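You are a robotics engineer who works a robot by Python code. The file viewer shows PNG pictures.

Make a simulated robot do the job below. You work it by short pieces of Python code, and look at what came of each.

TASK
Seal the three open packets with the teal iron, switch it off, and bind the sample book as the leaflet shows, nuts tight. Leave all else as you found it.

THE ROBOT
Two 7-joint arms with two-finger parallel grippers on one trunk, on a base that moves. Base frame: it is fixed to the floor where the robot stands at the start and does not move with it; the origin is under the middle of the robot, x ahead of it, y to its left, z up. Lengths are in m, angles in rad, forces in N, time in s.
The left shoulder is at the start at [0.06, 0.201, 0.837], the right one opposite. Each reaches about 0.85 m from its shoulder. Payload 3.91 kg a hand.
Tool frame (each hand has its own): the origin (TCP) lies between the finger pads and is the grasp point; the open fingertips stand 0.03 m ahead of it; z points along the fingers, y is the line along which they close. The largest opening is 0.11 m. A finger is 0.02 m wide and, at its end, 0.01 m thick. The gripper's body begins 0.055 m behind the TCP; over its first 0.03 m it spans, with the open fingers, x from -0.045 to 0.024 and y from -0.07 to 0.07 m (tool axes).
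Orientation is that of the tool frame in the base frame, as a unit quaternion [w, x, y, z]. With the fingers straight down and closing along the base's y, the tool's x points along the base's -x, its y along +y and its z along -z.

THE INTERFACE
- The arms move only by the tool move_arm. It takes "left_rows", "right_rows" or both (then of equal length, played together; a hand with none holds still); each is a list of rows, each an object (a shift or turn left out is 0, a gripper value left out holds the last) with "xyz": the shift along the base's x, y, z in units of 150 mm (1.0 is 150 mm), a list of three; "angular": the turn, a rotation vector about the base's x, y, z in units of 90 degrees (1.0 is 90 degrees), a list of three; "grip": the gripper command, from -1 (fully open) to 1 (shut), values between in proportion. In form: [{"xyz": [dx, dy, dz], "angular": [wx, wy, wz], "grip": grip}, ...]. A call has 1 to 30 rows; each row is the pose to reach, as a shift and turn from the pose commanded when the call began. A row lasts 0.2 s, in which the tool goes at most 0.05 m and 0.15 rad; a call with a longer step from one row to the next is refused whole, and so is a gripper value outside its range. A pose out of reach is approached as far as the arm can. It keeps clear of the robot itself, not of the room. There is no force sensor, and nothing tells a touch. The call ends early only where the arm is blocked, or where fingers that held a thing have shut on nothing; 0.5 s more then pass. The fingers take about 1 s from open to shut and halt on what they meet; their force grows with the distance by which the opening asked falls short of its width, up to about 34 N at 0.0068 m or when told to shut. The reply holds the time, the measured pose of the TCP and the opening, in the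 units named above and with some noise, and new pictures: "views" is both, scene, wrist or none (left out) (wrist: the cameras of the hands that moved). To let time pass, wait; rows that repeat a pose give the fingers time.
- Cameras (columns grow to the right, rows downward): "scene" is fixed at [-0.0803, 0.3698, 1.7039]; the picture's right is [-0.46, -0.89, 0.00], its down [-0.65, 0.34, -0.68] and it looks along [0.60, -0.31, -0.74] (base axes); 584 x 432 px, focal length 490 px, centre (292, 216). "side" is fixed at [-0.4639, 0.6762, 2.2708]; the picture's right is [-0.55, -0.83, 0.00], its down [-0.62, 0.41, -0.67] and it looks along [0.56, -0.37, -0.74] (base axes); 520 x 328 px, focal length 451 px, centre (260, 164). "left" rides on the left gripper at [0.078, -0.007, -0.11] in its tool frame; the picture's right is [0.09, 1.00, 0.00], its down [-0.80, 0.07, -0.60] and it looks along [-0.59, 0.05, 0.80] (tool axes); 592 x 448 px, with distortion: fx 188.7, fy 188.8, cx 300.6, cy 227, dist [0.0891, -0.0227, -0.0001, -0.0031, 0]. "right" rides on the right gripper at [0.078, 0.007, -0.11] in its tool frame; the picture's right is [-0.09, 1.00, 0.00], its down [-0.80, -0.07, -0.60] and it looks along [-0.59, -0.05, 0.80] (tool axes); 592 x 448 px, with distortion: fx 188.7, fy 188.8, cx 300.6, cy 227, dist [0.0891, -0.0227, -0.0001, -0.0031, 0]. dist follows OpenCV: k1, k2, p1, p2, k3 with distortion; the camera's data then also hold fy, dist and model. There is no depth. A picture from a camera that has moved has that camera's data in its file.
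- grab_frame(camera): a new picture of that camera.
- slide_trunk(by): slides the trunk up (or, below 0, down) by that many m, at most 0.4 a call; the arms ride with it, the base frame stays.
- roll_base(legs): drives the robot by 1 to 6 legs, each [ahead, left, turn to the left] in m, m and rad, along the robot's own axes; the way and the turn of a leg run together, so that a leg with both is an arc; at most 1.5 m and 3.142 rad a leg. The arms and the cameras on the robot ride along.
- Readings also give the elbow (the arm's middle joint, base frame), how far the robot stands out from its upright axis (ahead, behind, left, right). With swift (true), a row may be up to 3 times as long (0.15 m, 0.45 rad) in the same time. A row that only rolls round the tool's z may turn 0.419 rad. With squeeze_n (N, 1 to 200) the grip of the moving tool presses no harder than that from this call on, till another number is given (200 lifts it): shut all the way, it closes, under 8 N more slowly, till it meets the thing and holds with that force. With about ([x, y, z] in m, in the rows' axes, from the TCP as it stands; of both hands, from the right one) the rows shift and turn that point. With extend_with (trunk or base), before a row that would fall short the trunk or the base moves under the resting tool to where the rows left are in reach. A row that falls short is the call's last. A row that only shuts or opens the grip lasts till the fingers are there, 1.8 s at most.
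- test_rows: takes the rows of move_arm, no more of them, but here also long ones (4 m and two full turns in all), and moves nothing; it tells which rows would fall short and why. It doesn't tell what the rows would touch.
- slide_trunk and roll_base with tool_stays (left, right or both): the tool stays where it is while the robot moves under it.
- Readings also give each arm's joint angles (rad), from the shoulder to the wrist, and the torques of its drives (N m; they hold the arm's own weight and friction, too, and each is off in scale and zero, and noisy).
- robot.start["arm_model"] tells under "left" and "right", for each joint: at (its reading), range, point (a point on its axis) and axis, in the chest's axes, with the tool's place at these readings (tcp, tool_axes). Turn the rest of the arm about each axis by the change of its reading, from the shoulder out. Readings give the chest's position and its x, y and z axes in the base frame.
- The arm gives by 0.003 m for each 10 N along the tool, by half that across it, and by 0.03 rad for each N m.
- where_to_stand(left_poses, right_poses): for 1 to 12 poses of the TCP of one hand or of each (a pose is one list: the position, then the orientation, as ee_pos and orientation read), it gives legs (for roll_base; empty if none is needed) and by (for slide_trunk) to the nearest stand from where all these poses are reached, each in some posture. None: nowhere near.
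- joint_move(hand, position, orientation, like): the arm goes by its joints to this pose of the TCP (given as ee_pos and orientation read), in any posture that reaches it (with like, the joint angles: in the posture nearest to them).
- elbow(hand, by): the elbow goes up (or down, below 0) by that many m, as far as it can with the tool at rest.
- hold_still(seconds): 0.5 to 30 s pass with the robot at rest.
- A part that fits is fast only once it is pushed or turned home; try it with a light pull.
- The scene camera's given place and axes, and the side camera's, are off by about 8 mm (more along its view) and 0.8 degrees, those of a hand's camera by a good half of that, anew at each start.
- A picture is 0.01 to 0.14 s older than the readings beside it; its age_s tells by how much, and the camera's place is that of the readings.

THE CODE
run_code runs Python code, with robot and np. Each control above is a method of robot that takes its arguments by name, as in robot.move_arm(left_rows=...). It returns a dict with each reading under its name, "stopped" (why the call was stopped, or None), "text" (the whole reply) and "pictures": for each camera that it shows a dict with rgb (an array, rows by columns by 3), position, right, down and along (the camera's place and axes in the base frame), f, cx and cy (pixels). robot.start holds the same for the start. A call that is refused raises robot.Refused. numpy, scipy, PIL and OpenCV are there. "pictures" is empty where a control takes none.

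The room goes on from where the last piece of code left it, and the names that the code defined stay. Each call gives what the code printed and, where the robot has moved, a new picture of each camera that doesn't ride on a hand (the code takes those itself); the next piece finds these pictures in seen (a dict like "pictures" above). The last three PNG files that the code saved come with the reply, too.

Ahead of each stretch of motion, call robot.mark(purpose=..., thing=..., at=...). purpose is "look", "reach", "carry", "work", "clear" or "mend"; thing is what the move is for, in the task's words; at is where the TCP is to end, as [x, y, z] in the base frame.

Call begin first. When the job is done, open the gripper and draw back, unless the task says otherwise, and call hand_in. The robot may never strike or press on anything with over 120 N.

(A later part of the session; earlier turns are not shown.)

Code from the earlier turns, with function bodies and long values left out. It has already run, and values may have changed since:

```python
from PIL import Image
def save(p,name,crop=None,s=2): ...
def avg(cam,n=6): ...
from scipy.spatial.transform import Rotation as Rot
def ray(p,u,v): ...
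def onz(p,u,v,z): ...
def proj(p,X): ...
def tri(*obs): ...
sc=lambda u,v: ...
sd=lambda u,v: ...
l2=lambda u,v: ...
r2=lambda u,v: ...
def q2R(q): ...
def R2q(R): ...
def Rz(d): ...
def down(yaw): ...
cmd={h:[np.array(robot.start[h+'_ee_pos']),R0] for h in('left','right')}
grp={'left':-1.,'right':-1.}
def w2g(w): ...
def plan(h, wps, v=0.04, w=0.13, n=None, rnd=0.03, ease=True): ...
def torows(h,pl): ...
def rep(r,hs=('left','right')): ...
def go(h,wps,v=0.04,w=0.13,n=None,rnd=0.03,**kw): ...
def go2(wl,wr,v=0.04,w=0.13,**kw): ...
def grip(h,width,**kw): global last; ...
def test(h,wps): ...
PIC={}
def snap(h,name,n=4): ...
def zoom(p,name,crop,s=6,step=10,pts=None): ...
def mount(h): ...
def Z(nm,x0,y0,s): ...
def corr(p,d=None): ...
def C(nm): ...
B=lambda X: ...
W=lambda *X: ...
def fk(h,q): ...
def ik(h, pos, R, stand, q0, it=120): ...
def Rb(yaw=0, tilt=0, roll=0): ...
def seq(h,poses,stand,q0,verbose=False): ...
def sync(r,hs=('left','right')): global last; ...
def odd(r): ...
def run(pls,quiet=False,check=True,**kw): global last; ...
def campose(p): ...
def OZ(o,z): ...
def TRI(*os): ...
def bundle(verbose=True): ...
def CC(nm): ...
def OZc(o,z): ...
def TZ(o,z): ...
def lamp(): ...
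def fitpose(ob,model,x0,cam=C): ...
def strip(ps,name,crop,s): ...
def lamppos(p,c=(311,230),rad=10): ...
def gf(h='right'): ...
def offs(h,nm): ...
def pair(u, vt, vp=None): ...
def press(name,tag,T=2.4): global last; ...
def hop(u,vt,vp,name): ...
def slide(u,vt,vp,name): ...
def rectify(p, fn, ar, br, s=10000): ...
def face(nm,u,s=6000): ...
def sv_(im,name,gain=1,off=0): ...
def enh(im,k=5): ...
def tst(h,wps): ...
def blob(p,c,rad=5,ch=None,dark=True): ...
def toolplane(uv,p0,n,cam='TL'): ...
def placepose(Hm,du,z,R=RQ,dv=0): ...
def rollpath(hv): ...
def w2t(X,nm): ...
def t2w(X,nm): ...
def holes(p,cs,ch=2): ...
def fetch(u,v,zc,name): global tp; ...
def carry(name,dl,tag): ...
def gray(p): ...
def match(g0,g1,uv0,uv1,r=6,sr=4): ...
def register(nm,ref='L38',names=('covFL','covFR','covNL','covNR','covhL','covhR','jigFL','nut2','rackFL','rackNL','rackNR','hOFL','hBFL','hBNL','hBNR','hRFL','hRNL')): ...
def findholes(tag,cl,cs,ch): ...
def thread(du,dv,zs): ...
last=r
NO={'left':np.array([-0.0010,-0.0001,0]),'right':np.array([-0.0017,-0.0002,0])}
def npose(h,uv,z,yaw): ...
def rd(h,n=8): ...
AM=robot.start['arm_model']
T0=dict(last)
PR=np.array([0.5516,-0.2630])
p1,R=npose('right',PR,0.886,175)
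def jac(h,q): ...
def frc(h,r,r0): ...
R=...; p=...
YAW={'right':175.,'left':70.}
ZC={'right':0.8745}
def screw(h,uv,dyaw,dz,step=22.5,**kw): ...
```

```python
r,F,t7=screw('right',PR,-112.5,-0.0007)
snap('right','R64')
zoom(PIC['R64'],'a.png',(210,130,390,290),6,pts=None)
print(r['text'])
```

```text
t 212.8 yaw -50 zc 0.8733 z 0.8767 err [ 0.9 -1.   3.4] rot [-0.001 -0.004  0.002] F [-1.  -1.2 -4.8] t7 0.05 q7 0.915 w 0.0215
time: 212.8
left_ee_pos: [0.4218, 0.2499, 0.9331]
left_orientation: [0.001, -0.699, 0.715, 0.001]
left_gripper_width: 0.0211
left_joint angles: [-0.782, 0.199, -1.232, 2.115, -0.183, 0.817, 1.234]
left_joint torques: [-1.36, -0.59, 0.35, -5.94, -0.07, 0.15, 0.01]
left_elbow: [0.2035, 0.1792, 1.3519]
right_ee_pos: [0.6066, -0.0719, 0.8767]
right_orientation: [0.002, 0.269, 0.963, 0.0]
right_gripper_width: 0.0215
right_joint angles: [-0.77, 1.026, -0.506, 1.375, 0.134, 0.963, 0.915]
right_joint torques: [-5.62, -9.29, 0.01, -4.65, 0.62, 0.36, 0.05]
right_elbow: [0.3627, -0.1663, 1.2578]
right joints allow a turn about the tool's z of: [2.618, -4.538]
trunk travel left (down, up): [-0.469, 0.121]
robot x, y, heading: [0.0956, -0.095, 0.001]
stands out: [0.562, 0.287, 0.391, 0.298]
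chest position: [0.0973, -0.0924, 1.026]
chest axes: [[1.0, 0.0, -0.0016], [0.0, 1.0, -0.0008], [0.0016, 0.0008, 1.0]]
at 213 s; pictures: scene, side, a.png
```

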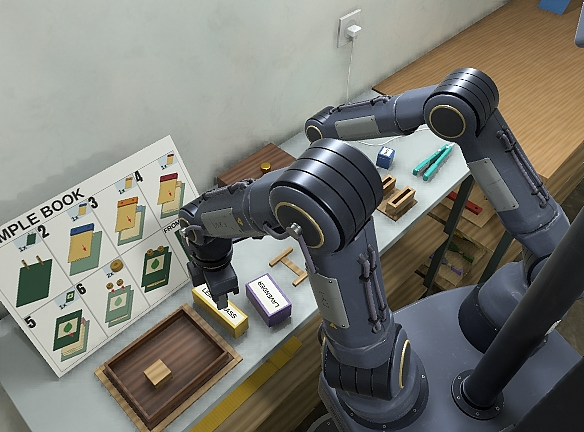

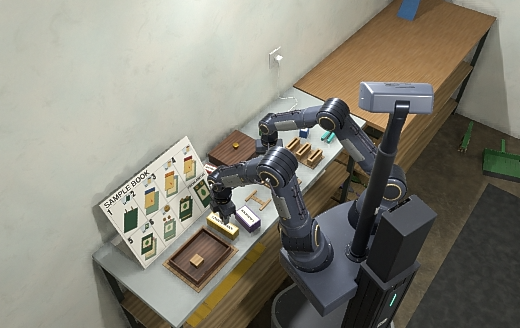

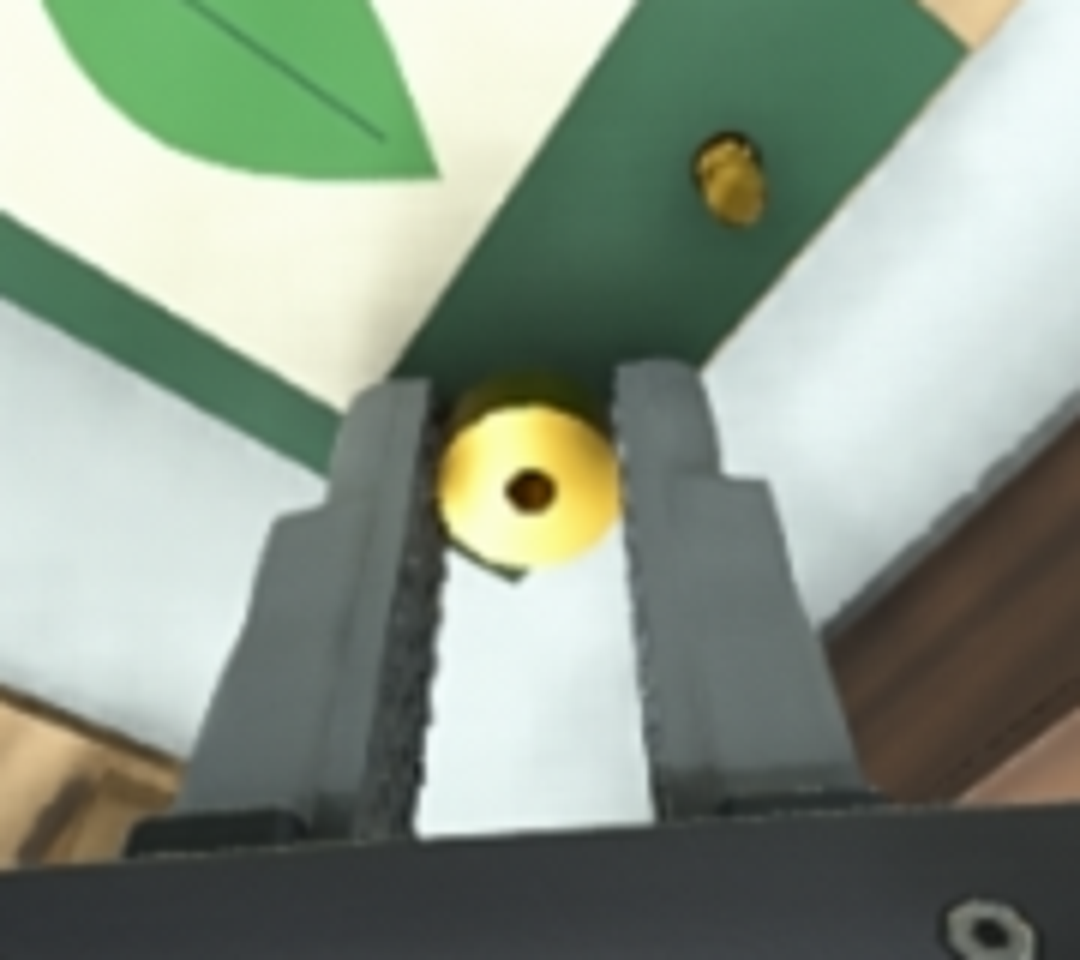

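```python
for i in range(3):
    r,F,t7=screw('right',PR,-45,-0.0002)
    if abs(t7)>0.17: break
snap('right','R65')
zoom(PIC['R65'],'a.png',(210,130,390,290),6)
zoom(PIC['R65'],'b.png',(235,165,325,235),13)
print(r['text'])
```

```text
t 213.5 yaw -95 zc 0.8731 z 0.8754 err [-0.1 -1.2  2.3] rot [-0.007 -0.002  0.005] F [ 1.7 -2.6 -2.2] t7 0.06 q7 1.564 w 0.0215
t 214.3 yaw -140 zc 0.8729 z 0.8764 err [-0.4 -1.2  3.5] rot [-0.006  0.003  0.004] F [ 0.8 -3.3 -2.4] t7 0.08 q7 2.236 w 0.0215
t 215.2 yaw -185 zc 0.8727 z 0.8758 err [ 0.  -0.2  3.1] rot [-0.001  0.006  0.003] F [ 0.7 -4.8 -2.1] t7 0.06 q7 2.911 w 0.0215
time: 215.2
left_ee_pos: [0.4216, 0.2501, 0.9333]
left_orientation: [0.001, -0.699, 0.715, 0.001]
left_gripper_width: 0.0211
left_joint angles: [-0.785, 0.197, -1.234, 2.114, -0.185, 0.819, 1.236]
left_joint torques: [-1.11, -0.33, 0.27, -6.16, 0.0, 0.11, 0.01]
left_elbow: [0.2019, 0.1757, 1.3533]
right_ee_pos: [0.6086, -0.0722, 0.8758]
right_orientation: [0.0, 0.993, 0.121, -0.003]
right_gripper_width: 0.0215
right_joint angles: [-1.005, 1.251, -1.025, 1.353, 0.712, 1.126, 2.911]
right_joint torques: [-4.05, -9.16, -3.16, -4.16, 0.32, -0.07, 0.06]
right_elbow: [0.329, -0.0799, 1.2132]
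right joints allow a turn about the tool's z of: [0.175, -6.283]
trunk travel left (down, up): [-0.469, 0.121]
robot x, y, heading: [0.0956, -0.0949, 0.001]
stands out: [0.615, 0.287, 0.391, 0.297]
chest position: [0.0982, -0.0921, 1.0249]
chest axes: [[1.0, 0.0, -0.0011], [0.0, 1.0, -0.001], [0.0011, 0.001, 1.0]]
at 215 s; pictures: scene, side, a.png, b.png
```

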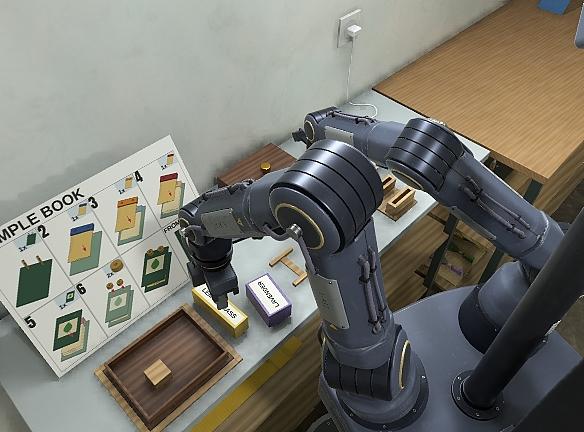

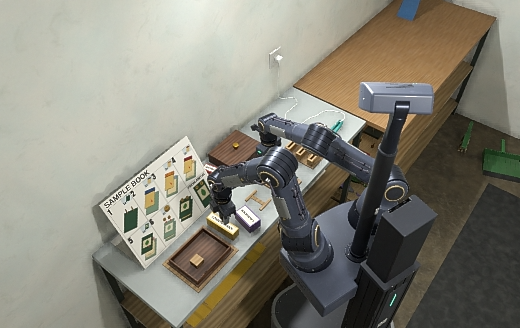

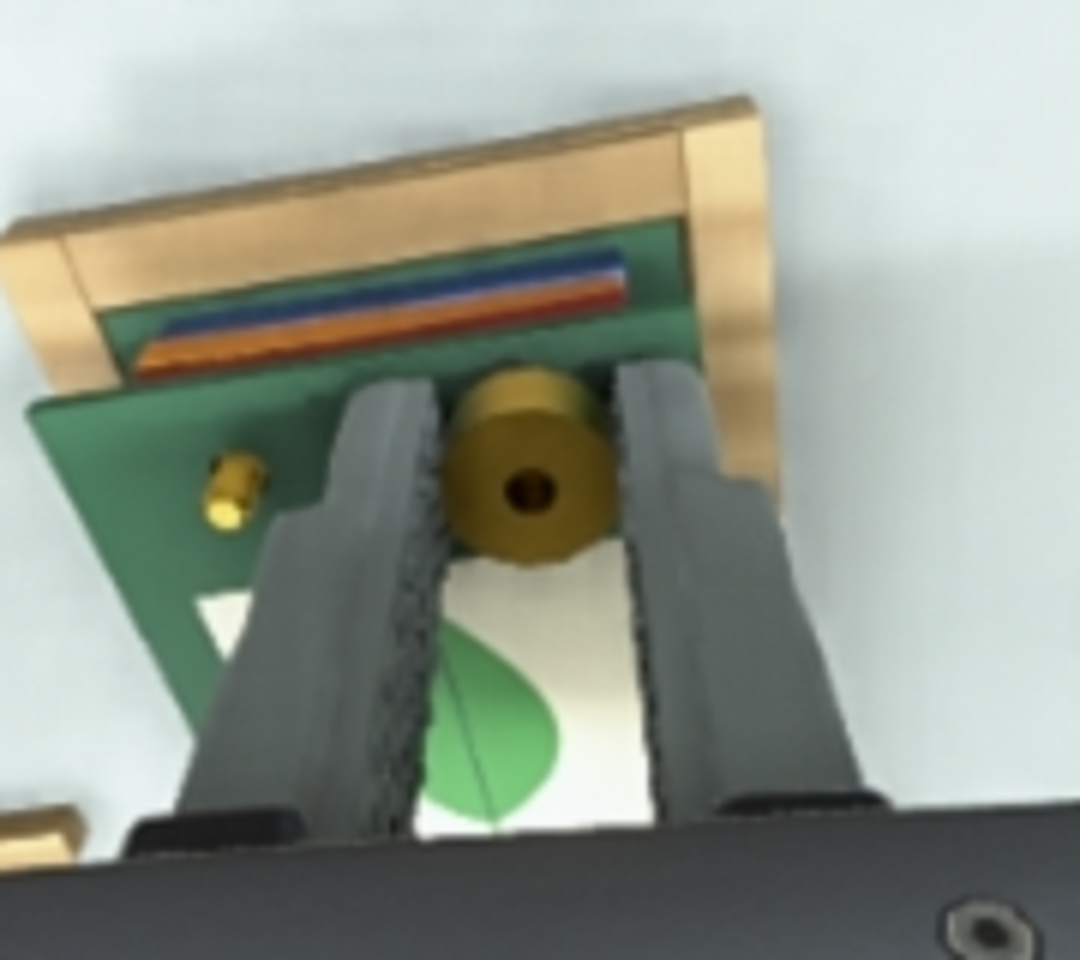

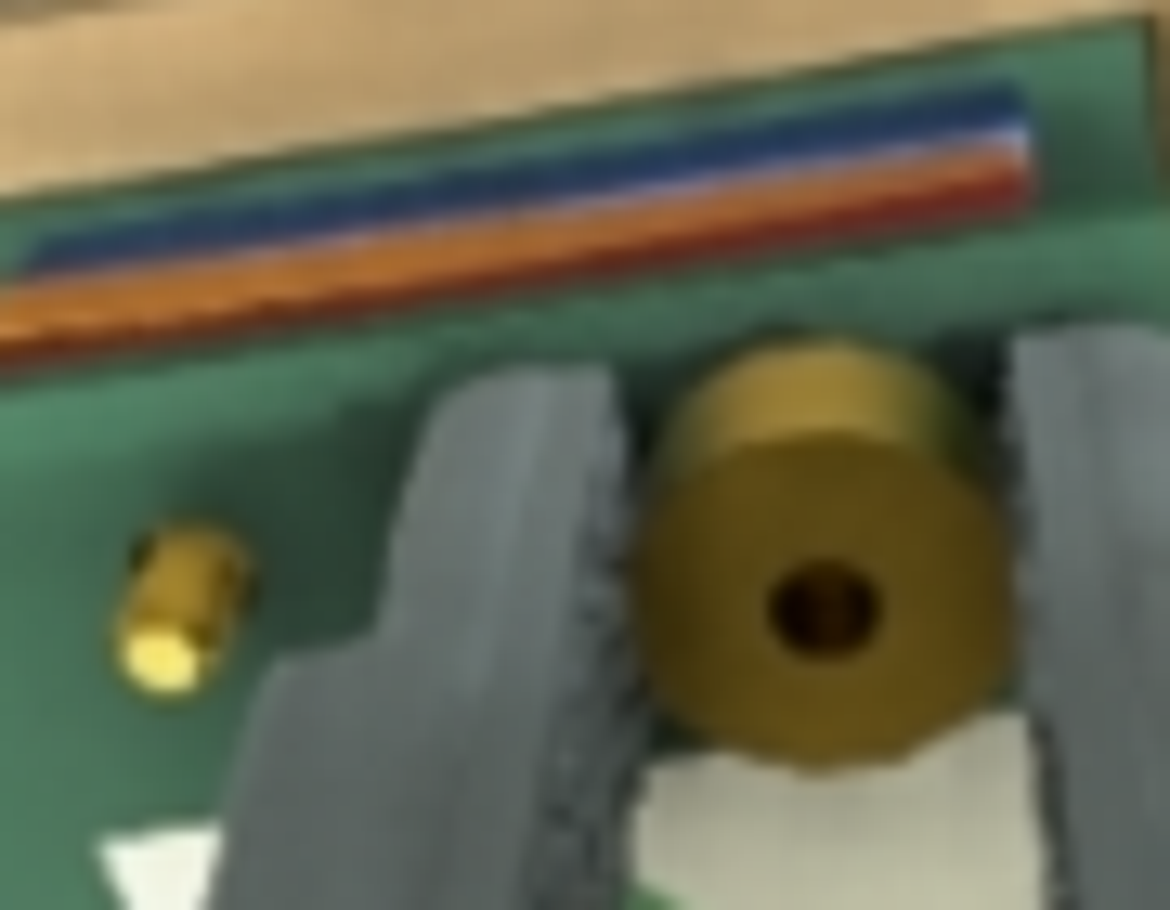

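```python
a,b,c=Z('R63',210,130,6),Z('R64',210,130,6),Z('R65',210,130,6)
print('leaf tip',TRI(a(780,443),b(441,178)))
print('label FL',TRI(a(832,630),c(194,598)))
print('cover FR',TRI(a(343,335),b(517,584),c(697,302)))
print('cover FL',TRI(b(972,50),c(26,410)))
print('Ltip',TRI(b(739,205),c(226,515)))
# nut in tool frame
pt=C('TR');p=dict(pt);p['rgb']=PIC['R65']['rgb']
th=np.linspace(0,2*np.pi,16,endpoint=False)
ring=lambda x,z,r:[(x+r*np.cos(t),-.0001+r*np.sin(t),z) for t in th]
zoom(p,'a.png',(270,180,330,240),16,pts=ring(-.0017,.0185,.0118)+ring(-.0017,.0325,.0118))
```

```text
leaf tip (array([ 0.5258, -0.244 ,  0.8416]), array([0.5, 0.5]))
label FL (array([ 0.5323, -0.2104,  0.843 ]), array([0.7, 0.7]))
cover FR (array([ 0.5653, -0.2874,  0.8422]), array([0.5, 0.6, 0.5]))
cover FL (array([ 0.5653, -0.2004,  0.8438]), array([0.1, 0.1]))
Ltip (array([ 0.552 , -0.2244,  0.8546]), array([0., 0.]))
at 215 s; pictures: a.png
```

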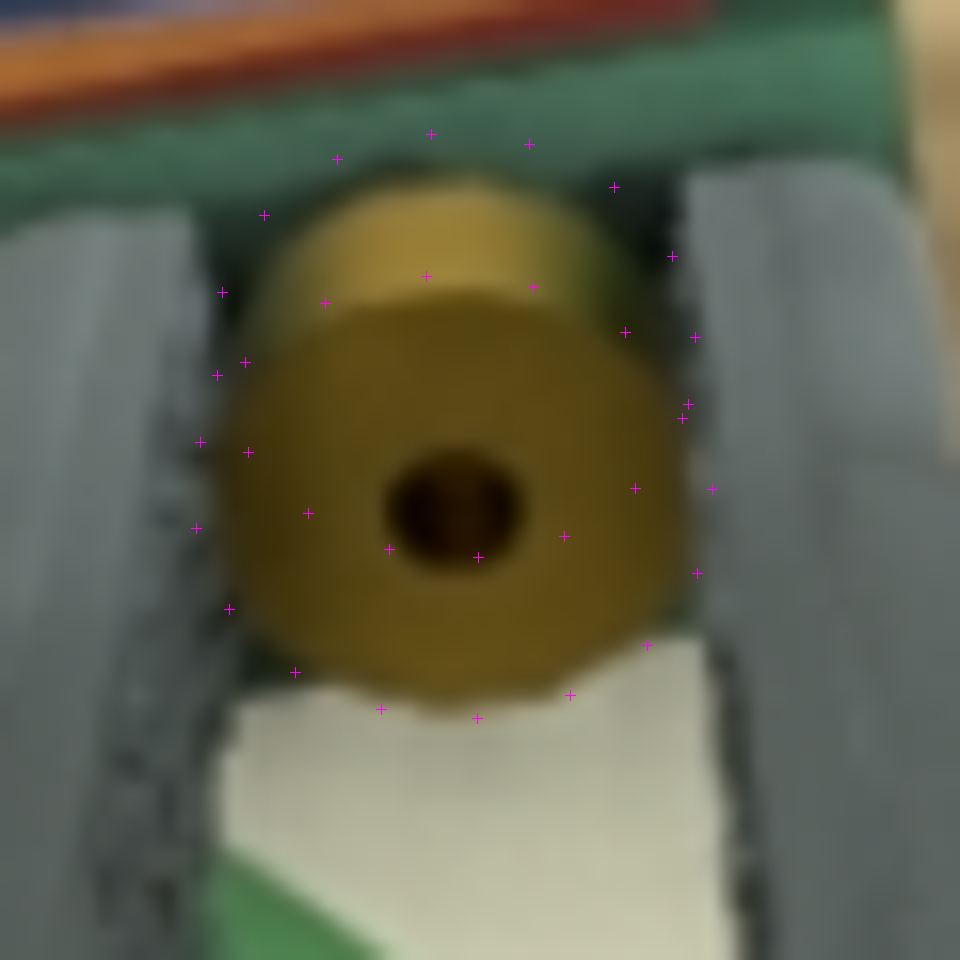

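```python
def spinrows(h,uv,dyaw,dz,g,step=23.5):
    n=int(np.ceil(abs(dyaw)/step-1e-6));rows=[]
    for i in range(1,n+1):
        p,R=npose(h,uv,ZC[h]+dz*i/n,YAW[h]+dyaw*i/n)
        rows.append({'xyz':[float(x) for x in (p-cmd[h][0])/.15],'angular':[0,0,float(dyaw*i/n/90)],'grip':g})
    return rows,p,R
def status(h,r):
    F,t7=frc(h,r,T0);q=r[h+'_orientation'];Rm=Rot.from_quat([q[1],q[2],q[3],q[0]])
    print(f"t {r['time']} yaw {YAW[h]:.0f} zc {ZC[h]:.4f} z {r[h+'_ee_pos'][2]:.4f} err",np.round(B(np.array(r[h+'_ee_pos'])-cmd[h][0])*1000,1),'rot',np.round((Rm*cmd[h][1].inv()).as_rotvec(),3),'F',np.round(F,1),'t7',r[h+'_joint torques'][6],'q7',r[h+'_joint angles'][6],'w',r[h+'_gripper_width'],r['stopped'],odd(r))
    return r,F,t7
def screw(h,uv,dyaw,dz,step=23.5):
    global last
    rows,p,R=spinrows(h,uv,dyaw,dz,grp[h],step)
    t=robot.test_rows(**{h+'_rows':rows})['text']
    if not t.startswith('every row is in reach'): print(t);raise RuntimeError('not in reach; nothing moved')
    r=robot.move_arm(**{h+'_rows':rows});last=r;cmd[h]=[p,R];YAW[h]+=dyaw;ZC[h]+=dz
    o=status(h,r)
    if r['stopped']: raise RuntimeError('stopped')
    return o
print(robot.test_rows(right_rows=spinrows('right',PR,360,0,1.0)[0])['text'])
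robot.mark(purpose='work',thing='nut',at=[float(x) for x in npose('right',PR,0.876,175)[0]])
PR=np.array([0.5518,-0.2636])
ZC['right']=0.8755;p,R=npose('right',PR,ZC['right'],YAW['right'])
run({'right':[(p,R,w2g(0.031)),(p,R,w2g(0.031))]})
print(last['right_gripper_width'])
if last['right_gripper_width']>0.028:
    screw('right',PR,360,0)
snap('right','R66')
zoom(PIC['R66'],'b.png',(235,165,325,235),13)
```

```text
every row is in reach
right t 215.9 pos [0.6098, -0.0729, 0.876] err mm [ 0.9 -0.3  0.5] rot err [-0.001  0.008  0.003] w 0.0316 
   q [-1.004, 1.251, -1.025, 1.353, 0.712, 1.126, 2.911] tq [-5.15, -12.15, -5.42, -5.16, -0.05, -0.15, 0.04]
0.0316
t 219.7 yaw 175 zc 0.8755 z 0.8761 err [ 1.1 -0.8  0.6] rot [-0.     0.004  0.006] F [ 0.2  0.1 -0.5] t7 0.03 q7 -2.494 w 0.0316 None {}
at 220 s; pictures: scene, side, b.png
```

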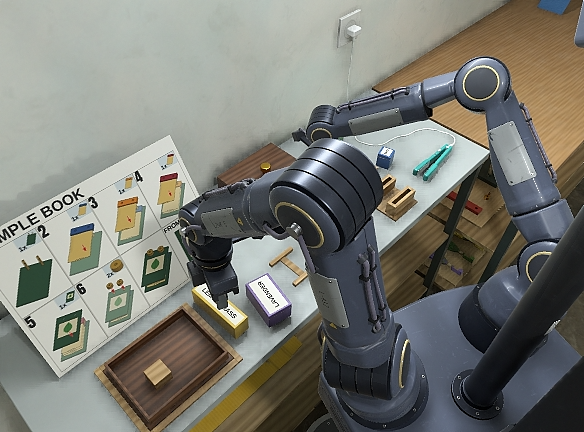

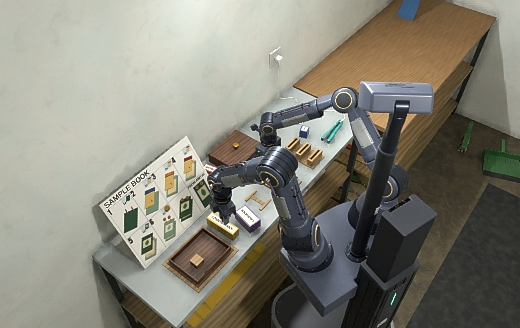

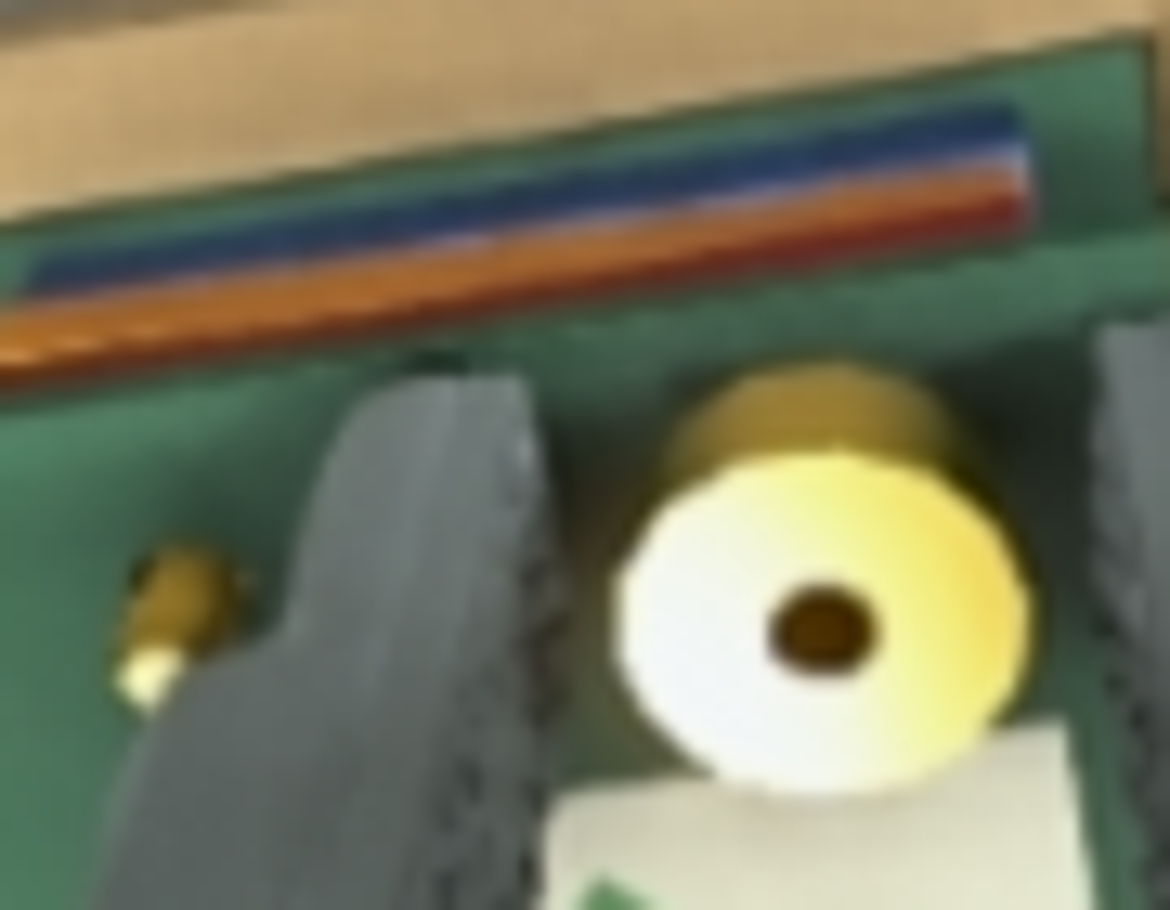

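```python
NO['right']=np.zeros(3);PR=np.array([0.5510,-0.2636]);ZC['right']=0.8768
p,R=npose('right',PR,ZC['right'],YAW['right'])
run({'right':[(p,R,1.0)]},quiet=True);status('right',last)
if last['right_gripper_width']>0.0225: grip('right',0)
snap('right','R67');print(blob(PIC['R67'],(297.7,211.4),7,0)[0])
for i in range(4):
    r,F,t7=screw('right',PR,-90,-0.0012 if i==0 else -0.0004)
    if abs(t7)>0.17: break
snap('right','R68')
zoom(PIC['R68'],'a.png',(210,130,390,290),6)
zoom(PIC['R68'],'b.png',(235,165,325,235),13)
```

```text
t 220.4 yaw 175 zc 0.8768 z 0.8777 err [0.1 0.4 0.9] rot [0.002 0.004 0.006] F [ 0.7  0.  -1.3] t7 0.04 q7 -2.492 w 0.0213 None {}
[297.6468 208.8728]
t 221.6 yaw 85 zc 0.8756 z 0.8774 err [0.4 0.9 1.8] rot [ 0.006 -0.002  0.002] F [-0.7 -1.  -2.6] t7 0.05 q7 -1.087 w 0.0213 None {}
t 222.8 yaw -5 zc 0.8752 z 0.8772 err [0.3 0.9 2. ] rot [ 0.003 -0.006  0.001] F [-3.6 -3.7 -1.6] t7 0.05 q7 0.248 w 0.0214 None {}
t 224.1 yaw -95 zc 0.8748 z 0.8762 err [-0.2 -1.5  1.4] rot [-0.002 -0.003 -0.002] F [-0.3 -3.5 -0.2] t7 0.05 q7 1.574 w 0.0214 None {}
t 225.3 yaw -185 zc 0.8744 z 0.8759 err [-0.4 -0.9  1.5] rot [0.002 0.004 0.003] F [ 0.8 -6.1  1.2] t7 0.05 q7 2.918 w 0.0214 None {}
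at 225 s; pictures: scene, side, a.png, b.png
```

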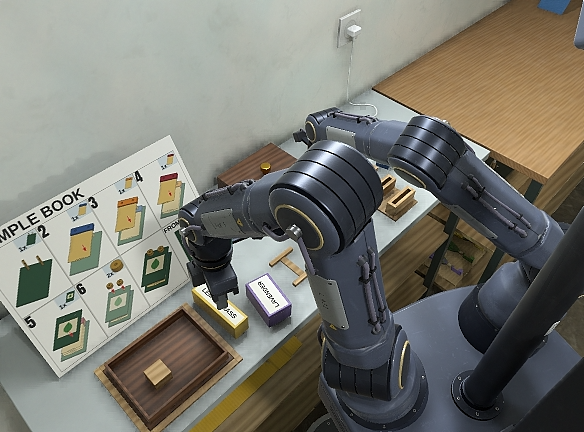

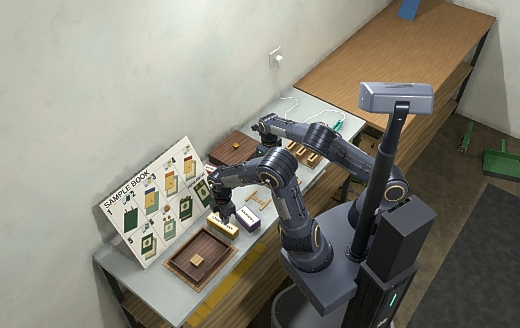

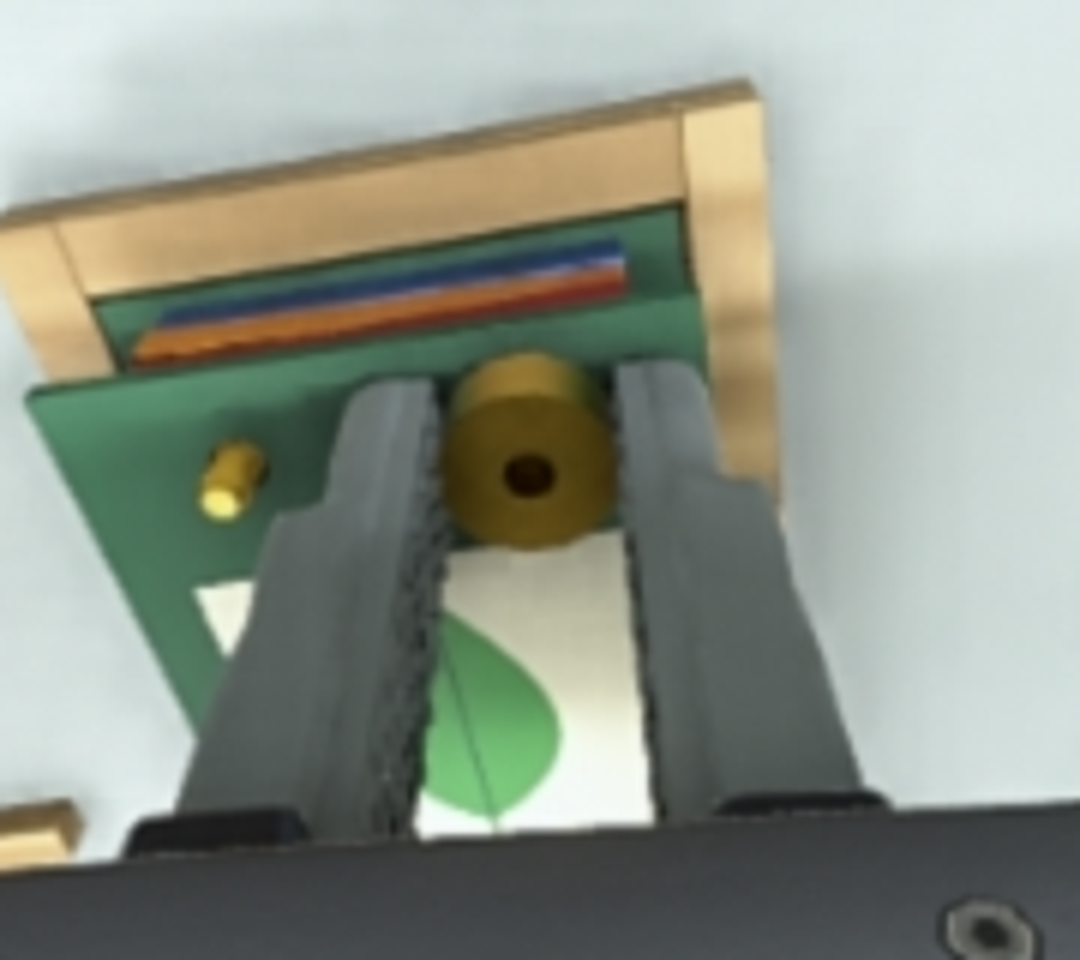

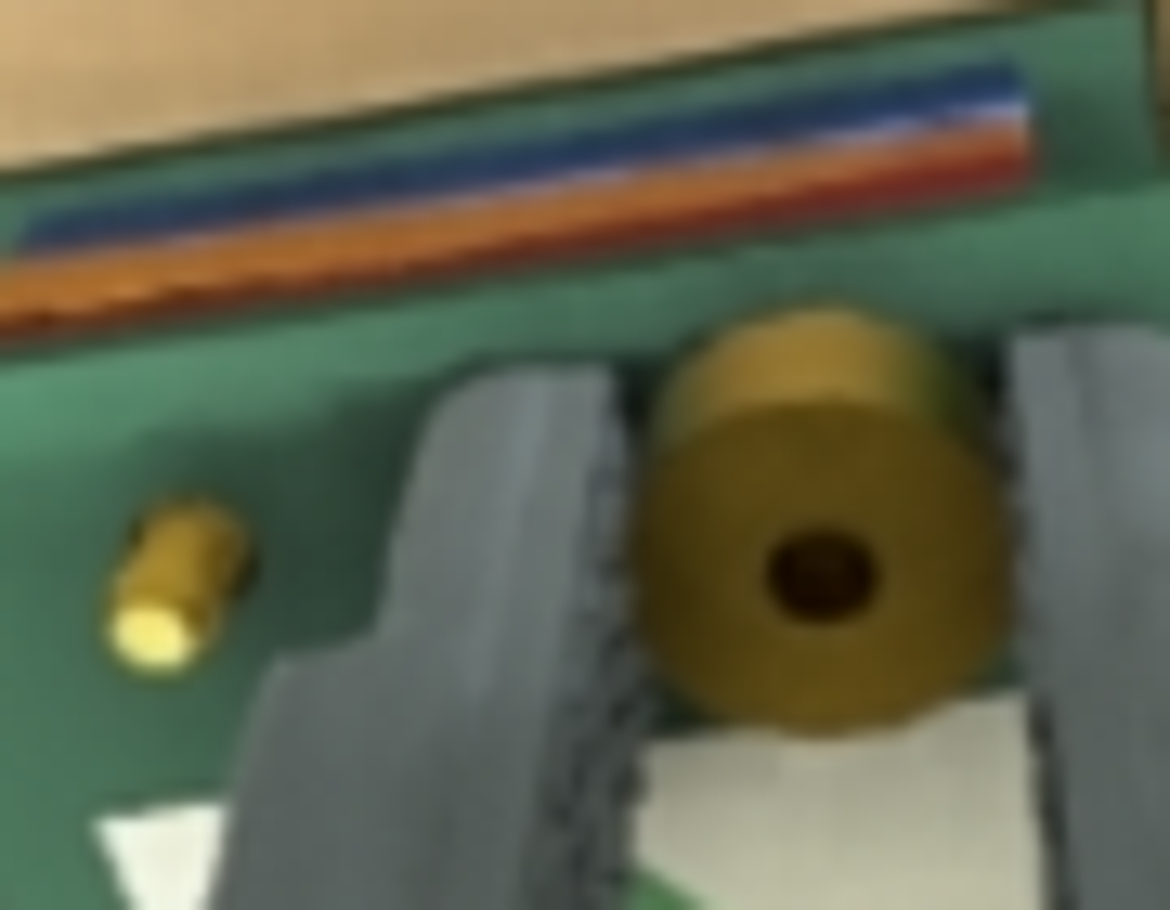

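```python
import cv2
def shift(a,b,box,ch=None):
    A=np.asarray(PIC[a]['rgb']).astype(np.float32);Bm=np.asarray(PIC[b]['rgb']).astype(np.float32)
    s=10;x0,y0,x1,y1=box;m=6
    T=cv2.resize(A[y0:y1,x0:x1],None,fx=s,fy=s,interpolation=cv2.INTER_CUBIC);I=cv2.resize(Bm[y0-m:y1+m,x0-m:x1+m],None,fx=s,fy=s,interpolation=cv2.INTER_CUBIC)
    r=cv2.matchTemplate(I,T,cv2.TM_CCOEFF_NORMED);_,v,_,l=cv2.minMaxLoc(r);return (round(l[0]/s-m,1),round(l[1]/s-m,1),round(v,2))
bx={'tip':(241,208,253,220),'label':(237,224,248,236),'covFL':(209,192,222,204),'leaf':(287,240,307,266),'jigFR':(325,140,342,156),'brdFR':(315,160,330,170),'hdr':(306,168,319,181)}
for a,b in(('R62','R65'),('R65','R67'),('R67','R68'),('R65','R68')):
    print(a,b,{k:shift(a,b,v) for k,v in bx.items()})
strip([PIC['R62'],PIC['R65'],PIC['R67'],PIC['R68']],'a.png',(270,170,330,235),7)
```

```text
R62 R65 {'tip': (-0.2, 0.7, 0.96), 'label': (-0.3, 0.7, 1.0), 'covFL': (-0.5, 0.7, 0.99), 'leaf': (0.0, 0.3, 0.98), 'jigFR': (1.2, -0.5, 0.98), 'brdFR': (1.0, -0.4, 0.99), 'hdr': (0.3, 0.3, 0.97)}
R65 R67 {'tip': (-0.3, -2.8, 0.97), 'label': (-0.1, -2.6, 1.0), 'covFL': (0.0, -3.2, 0.98), 'leaf': (-0.1, -1.4, 0.98), 'jigFR': (-1.2, -1.8, 0.99), 'brdFR': (-1.1, -1.9, 0.99), 'hdr': (-0.2, -2.1, 0.97)}
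R67 R68 {'tip': (-0.4, 1.0, 0.99), 'label': (0.0, 1.0, 1.0), 'covFL': (-0.4, 0.9, 1.0), 'leaf': (0.3, 0.6, 0.99), 'jigFR': (1.1, -0.9, 0.99), 'brdFR': (0.9, -0.6, 0.98), 'hdr': (0.1, 0.3, 0.98)}
R65 R68 {'tip': (-0.6, -1.8, 0.99), 'label': (-0.2, -1.6, 1.0), 'covFL': (-0.4, -2.3, 0.99), 'leaf': (0.2, -0.9, 1.0), 'jigFR': (0.0, -2.7, 0.99), 'brdFR': (-0.2, -2.5, 0.99), 'hdr': (-0.1, -1.9, 0.95)}
at 225 s; pictures: a.png
```

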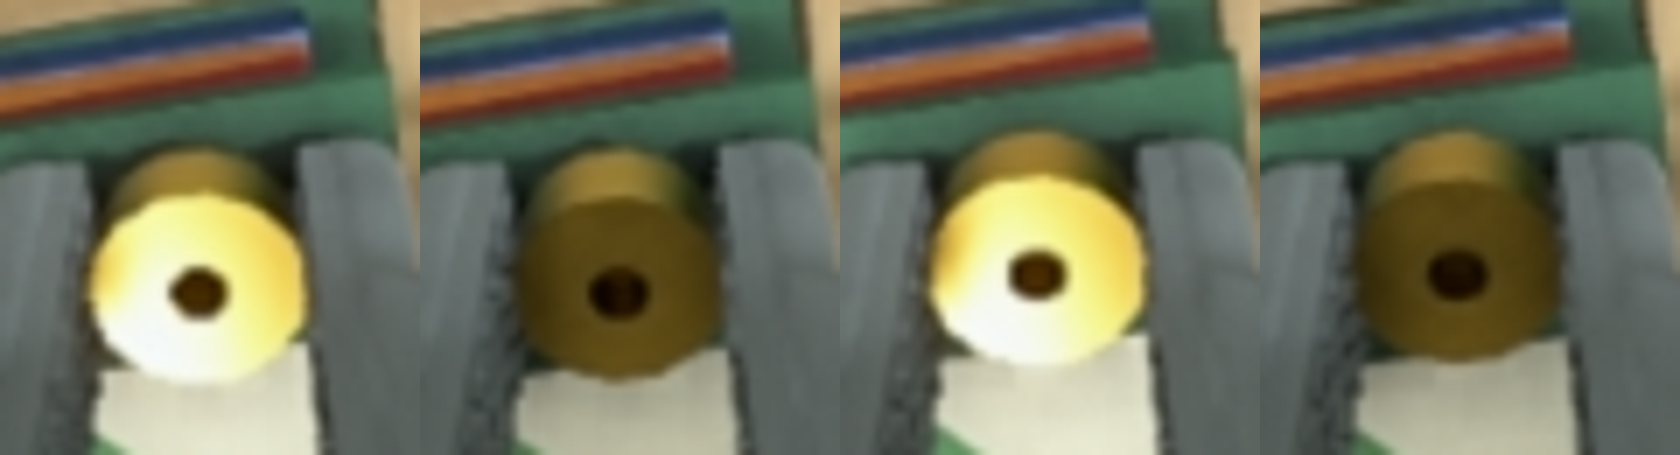

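```python
def regrip(h,uv,z,back,wopen=0.031):
    ZC[h]=z;p,R=npose(h,uv,z,YAW[h])
    run({h:[(p,R,w2g(wopen))]},quiet=True);print('open',last[h+'_gripper_width'])
    assert last[h+'_gripper_width']>0.027
    screw(h,uv,back,0)
    grip(h,0);return status(h,last)
robot.mark(purpose='work',thing='nut',at=[float(x) for x in npose('right',PR,0.875,175)[0]])
regrip('right',PR,0.8750,360)
snap('right','R69');print(blob(PIC['R69'],(297.7,210),7,0)[0])
for i in range(4):
    r,F,t7=screw('right',PR,-90,-0.0012 if i==0 else -0.0004)
    if abs(t7)>0.12: break
snap('right','R70')
zoom(PIC['R70'],'a.png',(210,130,390,290),6)
print({k:shift('R69','R70',v) for k,v in bx.items()})
```

```text
open 0.0314
t 229.8 yaw 175 zc 0.8750 z 0.8762 err [-0.5 -0.   1.2] rot [-0.002  0.004  0.003] F [-0.1 -0.1 -0.9] t7 0.02 q7 -2.489 w 0.0314 None {}
right t 230.5 width 0.0216 None
t 230.5 yaw 175 zc 0.8750 z 0.8763 err [-0.8  0.4  1.3] rot [-0.004  0.003  0.003] F [ 0.2  0.1 -0.5] t7 0.06 q7 -2.489 w 0.0216 None {}
[297.5795 208.5659]
t 231.8 yaw 85 zc 0.8738 z 0.8762 err [ 0.4 -1.4  2.4] rot [ 0.006  0.001 -0.008] F [-1.6 -2.8 -4.1] t7 0.03 q7 -1.084 w 0.0216 None {}
t 233.1 yaw -5 zc 0.8734 z 0.8753 err [ 1.8 -0.6  1.9] rot [ 0.003 -0.01  -0.005] F [-5.2 -4.  -2.2] t7 0.03 q7 0.255 w 0.0211 None {}
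t 234.3 yaw -95 zc 0.8730 z 0.8764 err [ 0.  -1.8  3.4] rot [-0.001 -0.002 -0.004] F [ 1.2 -4.2 -1.8] t7 0.07 q7 1.56 w 0.0206 None {}
t 235.4 yaw -185 zc 0.8726 z 0.8761 err [ 0.  -1.7  3.5] rot [ 0.002 -0.002  0.001] F [ 1.5 -4.8  0. ] t7 0.11 q7 2.915 w 0.0206 None {}
{'tip': (0.1, 2.1, 0.98), 'label': (0.0, 1.8, 1.0), 'covFL': (0.3, 1.3, 1.0), 'leaf': (0.1, 2.0, 0.98), 'jigFR': (-0.4, 2.6, 0.98), 'brdFR': (-0.6, 2.7, 0.99), 'hdr': (0.3, 2.1, 0.96)}
at 235 s; pictures: scene, side, a.png
```

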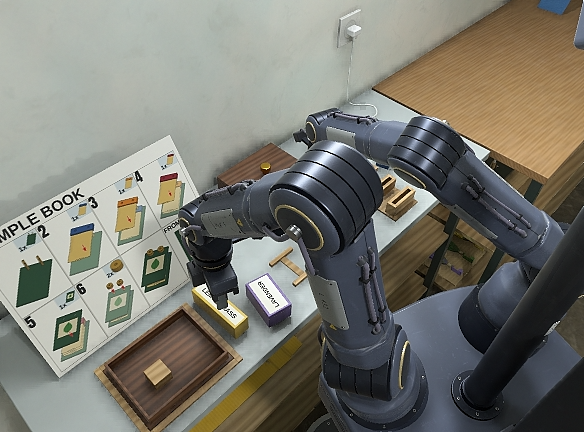

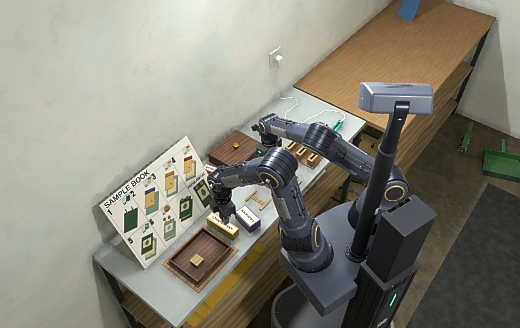

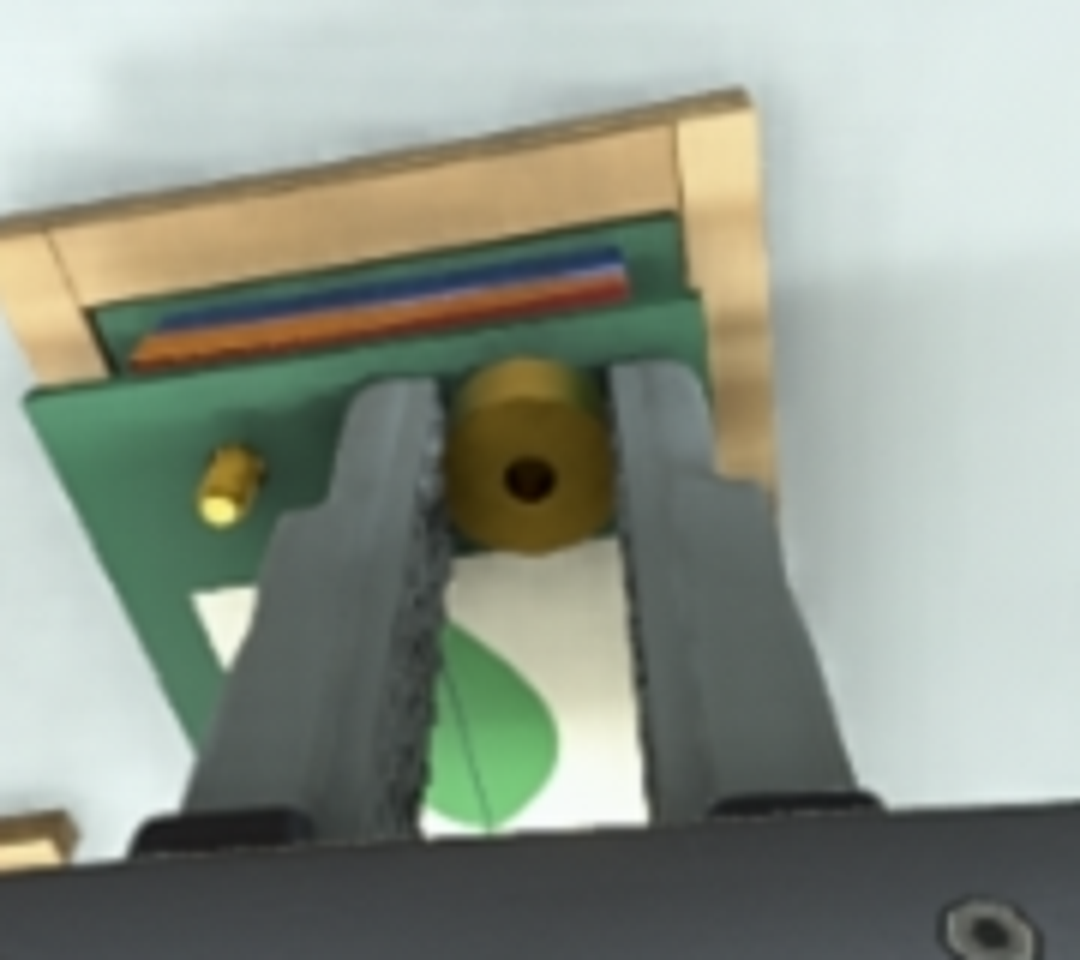

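```python
from scipy.ndimage import map_coordinates
def facets(nm,zt=0.02,show=False,c0=None):
    h=PIC[nm]['cam'];pt=C('TR' if h=='right' else 'TL')
    c=blob(PIC[nm],c0 or ((297.7,210) if h=='right' else (295.4,213.5)),7,0)[0];X=TZ((nm,*c),zt)
    a=np.asarray(PIC[nm]['rgb']).astype(float)
    xs=np.linspace(-.016,.016,321);G=np.stack(np.meshgrid(-xs,xs,indexing='ij'),-1).reshape(-1,2)
    uv=proj(pt,np.c_[G+X[:2],np.full(len(G),zt)])
    im=np.stack([map_coordinates(a[...,k],[uv[:,1],uv[:,0]],order=3) for k in range(3)],-1).reshape(321,321,3)
    return np.clip(im,0,255).astype(np.uint8)
snap('right','R70b',12)
ims=[facets(n) for n in('R63','R65','R68','R70b')];ims2=[facets(n) for n in('R62','R64','R67','R69')]
Image.fromarray(np.vstack([np.hstack(ims),np.hstack(ims2)])).save('a.png')
```

```text
at 235 s; pictures: a.png
```

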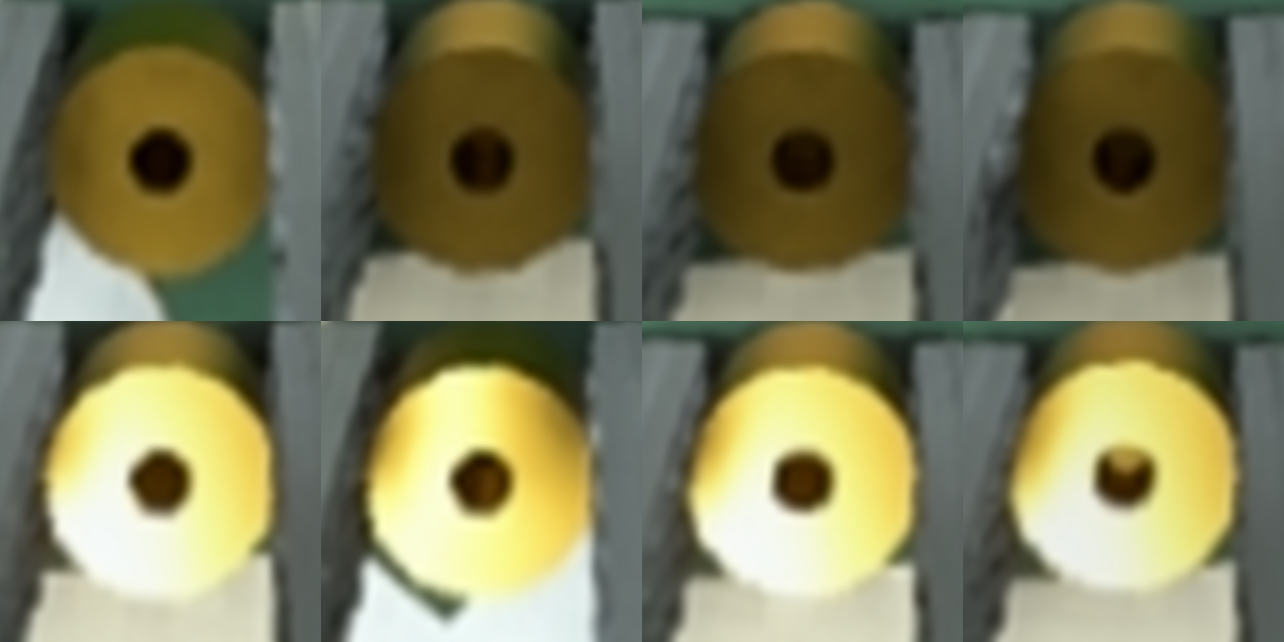

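```python
zoom(PIC['R70b'],'a.png',(0,0,592,448),2)
Image.fromarray(np.hstack([facets(n) for n in('R67','R69')]+[np.clip(facets(n)*3.0,0,255).astype(np.uint8) for n in('R65','R68','R70b')])).save('b.png')
print({k:shift('R68','R70b',v) for k,v in bx.items()})
for n in('R62','R65','R67','R68','R69','R70b'):print(n,blob(PIC[n],(297.7,210),7,0)[0],B(campose(PIC[n])[0]))
```

```text
{'tip': (-0.3, 1.1, 0.99), 'label': (-0.6, 0.9, 1.0), 'covFL': (-0.4, 0.3, 0.99), 'leaf': (-0.2, 1.5, 1.0), 'jigFR': (-0.9, 1.4, 0.99), 'brdFR': (-0.9, 1.5, 0.99), 'hdr': (0.0, 1.1, 0.96)}
R62 [297.9475 211.3697] [ 0.5537 -0.2646  0.8778]
R65 [297.8518 211.5033] [ 0.5542 -0.2642  0.8784]
R67 [297.6468 208.8728] [ 0.5521 -0.2641  0.8771]
R68 [297.7098 208.8469] [ 0.5512 -0.2653  0.8764]
R69 [297.5795 208.5659] [ 0.5505 -0.2634  0.877 ]
R70b [297.7942 209.5279] [ 0.5518 -0.2641  0.8748]
at 235 s; pictures: a.png, b.png
```

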